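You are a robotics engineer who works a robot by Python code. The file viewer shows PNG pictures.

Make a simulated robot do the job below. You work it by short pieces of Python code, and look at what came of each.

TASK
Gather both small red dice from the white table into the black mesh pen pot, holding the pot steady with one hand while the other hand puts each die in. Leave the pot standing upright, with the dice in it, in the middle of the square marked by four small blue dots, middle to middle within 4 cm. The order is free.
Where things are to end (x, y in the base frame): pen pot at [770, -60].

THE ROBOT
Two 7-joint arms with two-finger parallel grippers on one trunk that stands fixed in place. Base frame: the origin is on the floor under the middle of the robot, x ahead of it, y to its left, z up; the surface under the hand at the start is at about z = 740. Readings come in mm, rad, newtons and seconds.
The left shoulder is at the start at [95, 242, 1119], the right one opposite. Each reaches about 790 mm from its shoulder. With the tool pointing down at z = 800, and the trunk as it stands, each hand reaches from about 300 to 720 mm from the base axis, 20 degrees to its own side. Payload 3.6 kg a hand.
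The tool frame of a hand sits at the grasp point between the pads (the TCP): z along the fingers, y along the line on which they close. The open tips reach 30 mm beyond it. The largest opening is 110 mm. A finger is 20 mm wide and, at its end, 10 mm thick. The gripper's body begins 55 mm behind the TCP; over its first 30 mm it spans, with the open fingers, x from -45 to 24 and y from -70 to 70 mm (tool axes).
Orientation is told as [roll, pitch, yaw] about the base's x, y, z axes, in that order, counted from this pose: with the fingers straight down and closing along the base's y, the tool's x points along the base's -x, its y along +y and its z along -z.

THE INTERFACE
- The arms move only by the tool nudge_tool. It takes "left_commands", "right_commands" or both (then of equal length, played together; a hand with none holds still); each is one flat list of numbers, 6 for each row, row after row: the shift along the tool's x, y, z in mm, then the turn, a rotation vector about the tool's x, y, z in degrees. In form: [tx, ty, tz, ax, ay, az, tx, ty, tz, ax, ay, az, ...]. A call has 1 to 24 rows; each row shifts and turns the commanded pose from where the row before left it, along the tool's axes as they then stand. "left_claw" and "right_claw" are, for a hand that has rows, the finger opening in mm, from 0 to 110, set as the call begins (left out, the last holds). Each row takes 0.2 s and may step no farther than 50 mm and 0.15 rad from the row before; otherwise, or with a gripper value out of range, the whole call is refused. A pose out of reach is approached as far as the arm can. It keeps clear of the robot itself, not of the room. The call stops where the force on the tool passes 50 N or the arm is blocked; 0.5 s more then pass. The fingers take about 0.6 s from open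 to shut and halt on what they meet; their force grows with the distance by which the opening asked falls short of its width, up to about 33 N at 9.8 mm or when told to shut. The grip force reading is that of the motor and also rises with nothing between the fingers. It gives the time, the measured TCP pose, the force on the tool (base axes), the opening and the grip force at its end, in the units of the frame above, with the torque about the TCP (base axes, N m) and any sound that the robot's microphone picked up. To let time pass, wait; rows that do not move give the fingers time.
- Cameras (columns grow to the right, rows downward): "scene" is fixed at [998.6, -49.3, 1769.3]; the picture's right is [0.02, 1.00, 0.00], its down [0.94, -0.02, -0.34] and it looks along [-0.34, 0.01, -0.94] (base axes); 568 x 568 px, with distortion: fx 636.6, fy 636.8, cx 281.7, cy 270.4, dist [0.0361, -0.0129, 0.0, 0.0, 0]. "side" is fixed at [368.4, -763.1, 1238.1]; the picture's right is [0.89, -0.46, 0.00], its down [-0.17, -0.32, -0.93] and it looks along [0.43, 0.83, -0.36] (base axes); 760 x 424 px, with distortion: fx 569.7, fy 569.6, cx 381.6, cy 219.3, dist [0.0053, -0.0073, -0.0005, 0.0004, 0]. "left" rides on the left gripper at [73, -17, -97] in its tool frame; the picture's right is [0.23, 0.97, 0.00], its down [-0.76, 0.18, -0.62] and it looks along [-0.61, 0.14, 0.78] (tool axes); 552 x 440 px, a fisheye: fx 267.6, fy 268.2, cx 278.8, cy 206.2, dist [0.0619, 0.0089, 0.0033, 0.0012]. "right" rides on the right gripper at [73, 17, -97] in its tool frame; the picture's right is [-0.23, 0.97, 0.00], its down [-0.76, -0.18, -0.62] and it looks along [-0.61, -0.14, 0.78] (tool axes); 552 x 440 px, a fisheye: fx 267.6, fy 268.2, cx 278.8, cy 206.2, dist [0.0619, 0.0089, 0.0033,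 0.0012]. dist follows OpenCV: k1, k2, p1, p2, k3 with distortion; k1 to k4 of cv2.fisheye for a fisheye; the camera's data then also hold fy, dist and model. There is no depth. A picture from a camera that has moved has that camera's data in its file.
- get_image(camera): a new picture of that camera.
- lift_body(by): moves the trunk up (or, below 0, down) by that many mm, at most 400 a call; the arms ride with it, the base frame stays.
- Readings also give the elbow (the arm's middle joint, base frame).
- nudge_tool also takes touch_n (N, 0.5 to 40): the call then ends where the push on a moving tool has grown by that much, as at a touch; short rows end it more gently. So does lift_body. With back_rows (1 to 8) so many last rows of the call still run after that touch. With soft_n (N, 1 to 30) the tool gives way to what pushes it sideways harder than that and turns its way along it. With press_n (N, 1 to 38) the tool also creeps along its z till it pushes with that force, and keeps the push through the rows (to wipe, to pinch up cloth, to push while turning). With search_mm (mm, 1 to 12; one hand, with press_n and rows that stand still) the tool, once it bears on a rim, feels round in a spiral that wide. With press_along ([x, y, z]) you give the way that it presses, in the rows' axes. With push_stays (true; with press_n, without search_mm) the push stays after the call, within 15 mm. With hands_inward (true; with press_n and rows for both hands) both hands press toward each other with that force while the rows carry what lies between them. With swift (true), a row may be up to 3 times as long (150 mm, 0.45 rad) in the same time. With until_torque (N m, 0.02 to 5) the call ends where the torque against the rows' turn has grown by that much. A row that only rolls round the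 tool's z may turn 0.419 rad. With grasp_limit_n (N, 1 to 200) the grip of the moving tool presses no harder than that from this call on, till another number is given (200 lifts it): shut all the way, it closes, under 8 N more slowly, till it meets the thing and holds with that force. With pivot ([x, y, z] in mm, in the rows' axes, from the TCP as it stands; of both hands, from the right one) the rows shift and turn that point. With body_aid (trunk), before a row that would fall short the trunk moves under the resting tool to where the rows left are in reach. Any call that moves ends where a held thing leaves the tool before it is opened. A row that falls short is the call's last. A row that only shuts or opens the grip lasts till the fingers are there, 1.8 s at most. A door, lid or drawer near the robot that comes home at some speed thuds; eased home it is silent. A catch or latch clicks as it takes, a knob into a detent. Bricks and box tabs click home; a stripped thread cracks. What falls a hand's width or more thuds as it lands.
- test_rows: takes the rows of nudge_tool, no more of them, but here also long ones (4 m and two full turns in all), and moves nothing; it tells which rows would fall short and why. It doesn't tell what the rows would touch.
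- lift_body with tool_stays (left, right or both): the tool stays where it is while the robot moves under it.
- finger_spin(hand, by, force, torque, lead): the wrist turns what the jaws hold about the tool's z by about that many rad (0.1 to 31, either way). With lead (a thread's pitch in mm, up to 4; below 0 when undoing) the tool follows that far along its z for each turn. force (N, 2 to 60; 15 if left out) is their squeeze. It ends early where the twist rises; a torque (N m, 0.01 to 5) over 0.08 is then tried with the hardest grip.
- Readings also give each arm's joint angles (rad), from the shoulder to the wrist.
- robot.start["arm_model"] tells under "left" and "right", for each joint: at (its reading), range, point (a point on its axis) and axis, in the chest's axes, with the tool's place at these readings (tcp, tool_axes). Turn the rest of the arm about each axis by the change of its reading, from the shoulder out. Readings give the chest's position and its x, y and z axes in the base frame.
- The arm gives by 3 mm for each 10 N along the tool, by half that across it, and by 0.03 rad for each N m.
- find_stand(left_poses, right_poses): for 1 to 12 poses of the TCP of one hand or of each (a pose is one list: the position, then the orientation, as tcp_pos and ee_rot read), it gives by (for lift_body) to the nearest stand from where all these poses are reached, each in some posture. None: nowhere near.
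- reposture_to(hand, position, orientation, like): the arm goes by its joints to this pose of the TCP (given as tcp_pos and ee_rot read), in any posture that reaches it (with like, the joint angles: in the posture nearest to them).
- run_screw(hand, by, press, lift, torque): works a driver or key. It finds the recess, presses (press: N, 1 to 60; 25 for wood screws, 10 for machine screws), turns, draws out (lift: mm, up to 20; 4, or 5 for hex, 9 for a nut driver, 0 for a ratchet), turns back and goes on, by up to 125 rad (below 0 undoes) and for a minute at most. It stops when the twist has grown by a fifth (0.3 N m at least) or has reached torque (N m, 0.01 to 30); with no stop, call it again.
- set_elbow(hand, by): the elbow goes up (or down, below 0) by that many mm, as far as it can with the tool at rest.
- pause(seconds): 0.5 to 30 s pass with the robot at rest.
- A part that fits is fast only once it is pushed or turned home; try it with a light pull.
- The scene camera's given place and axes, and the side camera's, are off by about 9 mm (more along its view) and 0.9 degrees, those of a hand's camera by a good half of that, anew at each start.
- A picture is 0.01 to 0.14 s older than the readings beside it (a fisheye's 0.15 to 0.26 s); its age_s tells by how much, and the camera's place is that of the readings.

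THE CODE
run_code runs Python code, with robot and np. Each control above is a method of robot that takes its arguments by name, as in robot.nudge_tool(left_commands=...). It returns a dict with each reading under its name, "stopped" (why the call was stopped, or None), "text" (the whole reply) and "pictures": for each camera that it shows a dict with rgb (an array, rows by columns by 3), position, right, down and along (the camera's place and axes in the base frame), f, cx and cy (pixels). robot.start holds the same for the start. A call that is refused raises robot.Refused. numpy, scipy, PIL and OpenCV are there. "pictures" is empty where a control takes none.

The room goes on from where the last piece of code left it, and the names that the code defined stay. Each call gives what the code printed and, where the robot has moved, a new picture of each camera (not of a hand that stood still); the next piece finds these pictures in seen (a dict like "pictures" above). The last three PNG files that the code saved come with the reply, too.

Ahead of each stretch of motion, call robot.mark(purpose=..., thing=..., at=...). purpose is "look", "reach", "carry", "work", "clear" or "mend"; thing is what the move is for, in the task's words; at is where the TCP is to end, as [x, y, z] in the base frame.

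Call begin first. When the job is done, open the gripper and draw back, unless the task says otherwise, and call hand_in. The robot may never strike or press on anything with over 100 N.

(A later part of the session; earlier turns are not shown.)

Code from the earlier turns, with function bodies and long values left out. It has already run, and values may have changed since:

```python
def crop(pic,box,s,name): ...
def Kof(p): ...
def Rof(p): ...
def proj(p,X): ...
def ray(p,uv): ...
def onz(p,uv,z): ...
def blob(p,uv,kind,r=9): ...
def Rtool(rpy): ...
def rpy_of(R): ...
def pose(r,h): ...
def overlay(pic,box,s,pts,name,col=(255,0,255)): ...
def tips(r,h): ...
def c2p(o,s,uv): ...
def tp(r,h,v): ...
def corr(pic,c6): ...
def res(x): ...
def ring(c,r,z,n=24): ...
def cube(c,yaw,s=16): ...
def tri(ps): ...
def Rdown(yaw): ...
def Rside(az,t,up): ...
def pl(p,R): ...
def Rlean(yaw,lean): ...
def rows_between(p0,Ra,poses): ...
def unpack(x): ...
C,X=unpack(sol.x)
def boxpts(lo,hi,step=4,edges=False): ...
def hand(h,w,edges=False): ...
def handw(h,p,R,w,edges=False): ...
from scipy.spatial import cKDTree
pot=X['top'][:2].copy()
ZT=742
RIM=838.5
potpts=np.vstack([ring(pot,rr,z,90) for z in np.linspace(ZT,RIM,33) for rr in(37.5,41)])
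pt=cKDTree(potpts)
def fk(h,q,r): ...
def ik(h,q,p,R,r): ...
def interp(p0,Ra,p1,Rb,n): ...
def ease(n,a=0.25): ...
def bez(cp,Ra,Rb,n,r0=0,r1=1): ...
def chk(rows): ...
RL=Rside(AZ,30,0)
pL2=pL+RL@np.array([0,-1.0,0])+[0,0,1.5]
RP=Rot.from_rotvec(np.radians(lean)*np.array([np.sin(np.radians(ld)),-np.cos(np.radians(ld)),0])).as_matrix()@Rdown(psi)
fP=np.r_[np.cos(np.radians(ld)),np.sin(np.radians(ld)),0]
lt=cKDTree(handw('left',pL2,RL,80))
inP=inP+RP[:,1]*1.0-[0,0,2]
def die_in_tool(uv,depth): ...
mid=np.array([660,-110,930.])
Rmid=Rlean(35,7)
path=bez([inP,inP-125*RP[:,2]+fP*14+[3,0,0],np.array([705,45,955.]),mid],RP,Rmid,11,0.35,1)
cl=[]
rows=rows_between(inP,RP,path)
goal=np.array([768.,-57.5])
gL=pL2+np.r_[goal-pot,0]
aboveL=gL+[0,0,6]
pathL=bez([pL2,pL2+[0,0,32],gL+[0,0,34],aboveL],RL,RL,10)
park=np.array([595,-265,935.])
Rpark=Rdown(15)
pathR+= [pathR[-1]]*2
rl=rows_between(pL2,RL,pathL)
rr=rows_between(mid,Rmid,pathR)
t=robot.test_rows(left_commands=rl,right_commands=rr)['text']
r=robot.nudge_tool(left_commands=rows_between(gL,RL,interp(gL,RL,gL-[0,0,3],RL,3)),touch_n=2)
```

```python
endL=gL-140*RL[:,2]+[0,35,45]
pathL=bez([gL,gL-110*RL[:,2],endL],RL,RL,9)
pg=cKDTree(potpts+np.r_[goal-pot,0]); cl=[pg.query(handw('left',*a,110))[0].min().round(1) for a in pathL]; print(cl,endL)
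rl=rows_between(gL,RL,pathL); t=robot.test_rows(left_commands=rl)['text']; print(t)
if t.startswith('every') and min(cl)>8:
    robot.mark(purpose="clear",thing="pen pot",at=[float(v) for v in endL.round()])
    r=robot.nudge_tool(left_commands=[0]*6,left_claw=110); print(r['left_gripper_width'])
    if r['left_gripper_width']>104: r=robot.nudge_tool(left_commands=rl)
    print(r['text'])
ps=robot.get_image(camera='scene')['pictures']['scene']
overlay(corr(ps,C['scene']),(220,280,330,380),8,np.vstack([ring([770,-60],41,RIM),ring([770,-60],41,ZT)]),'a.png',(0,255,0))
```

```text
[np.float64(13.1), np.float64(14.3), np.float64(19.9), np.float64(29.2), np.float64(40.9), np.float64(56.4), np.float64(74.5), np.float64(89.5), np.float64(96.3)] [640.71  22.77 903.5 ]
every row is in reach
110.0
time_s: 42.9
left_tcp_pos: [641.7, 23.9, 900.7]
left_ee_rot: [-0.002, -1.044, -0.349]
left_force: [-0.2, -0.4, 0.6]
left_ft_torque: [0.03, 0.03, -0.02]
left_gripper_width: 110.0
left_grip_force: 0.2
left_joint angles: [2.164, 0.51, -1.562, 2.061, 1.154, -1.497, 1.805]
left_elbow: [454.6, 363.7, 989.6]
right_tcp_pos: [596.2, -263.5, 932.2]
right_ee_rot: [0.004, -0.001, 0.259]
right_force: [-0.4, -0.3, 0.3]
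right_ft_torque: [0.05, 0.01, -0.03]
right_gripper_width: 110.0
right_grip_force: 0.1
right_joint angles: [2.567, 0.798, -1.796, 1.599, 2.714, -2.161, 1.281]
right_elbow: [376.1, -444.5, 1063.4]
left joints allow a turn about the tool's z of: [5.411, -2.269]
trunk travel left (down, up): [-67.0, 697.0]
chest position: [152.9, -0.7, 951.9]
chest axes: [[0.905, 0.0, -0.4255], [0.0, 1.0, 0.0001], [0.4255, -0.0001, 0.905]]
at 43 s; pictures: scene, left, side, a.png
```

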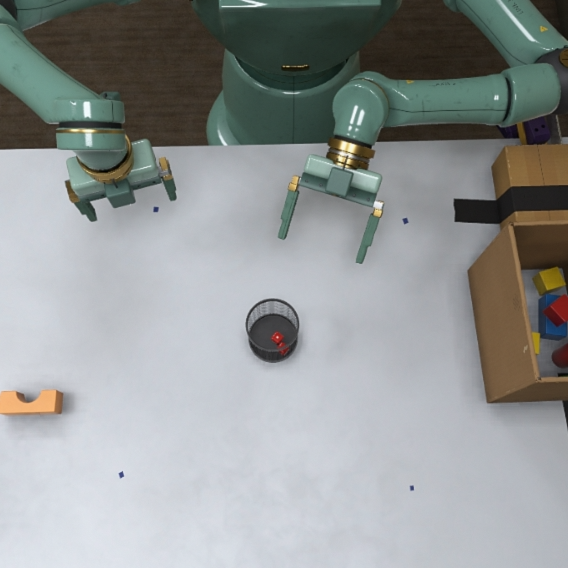

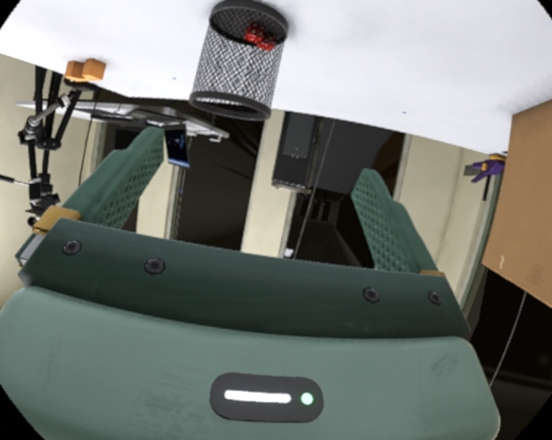

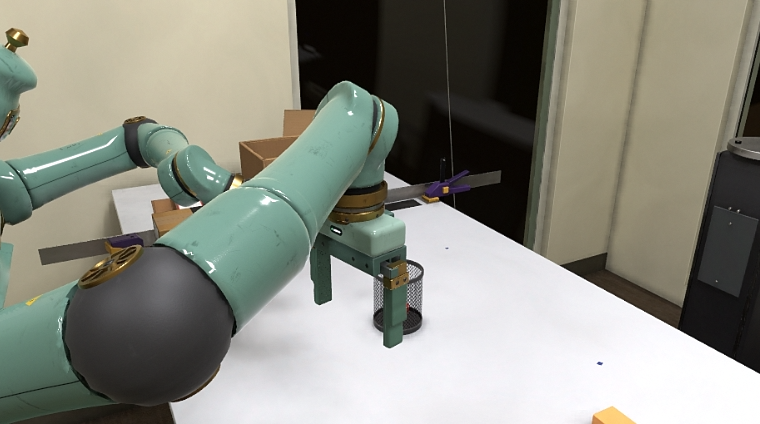

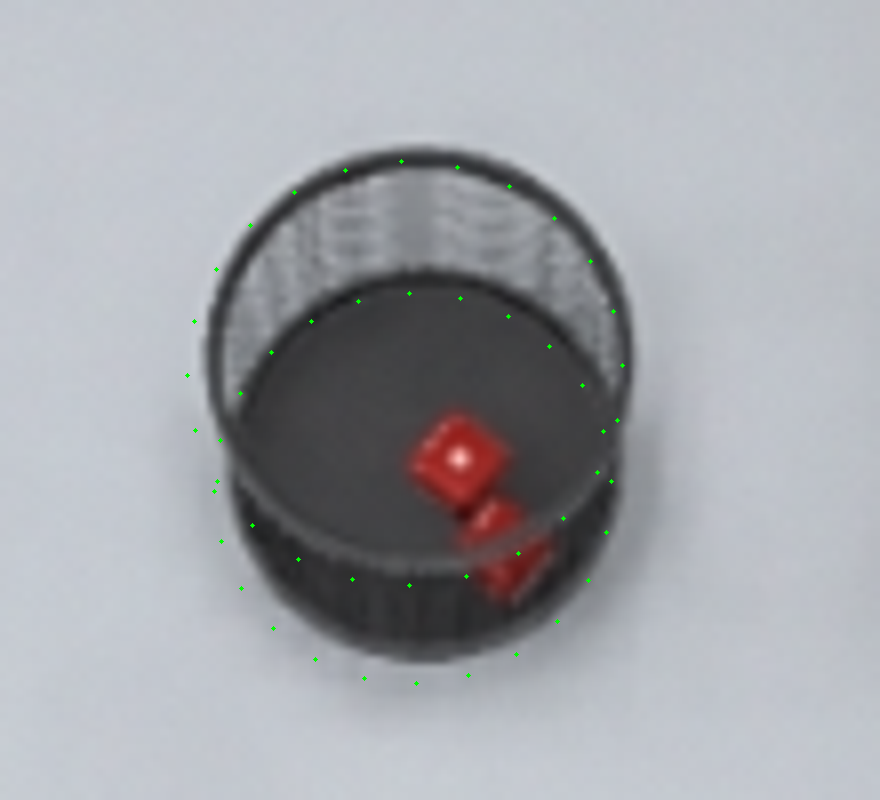

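Request:
hand_in()

```text
Handed in.
```

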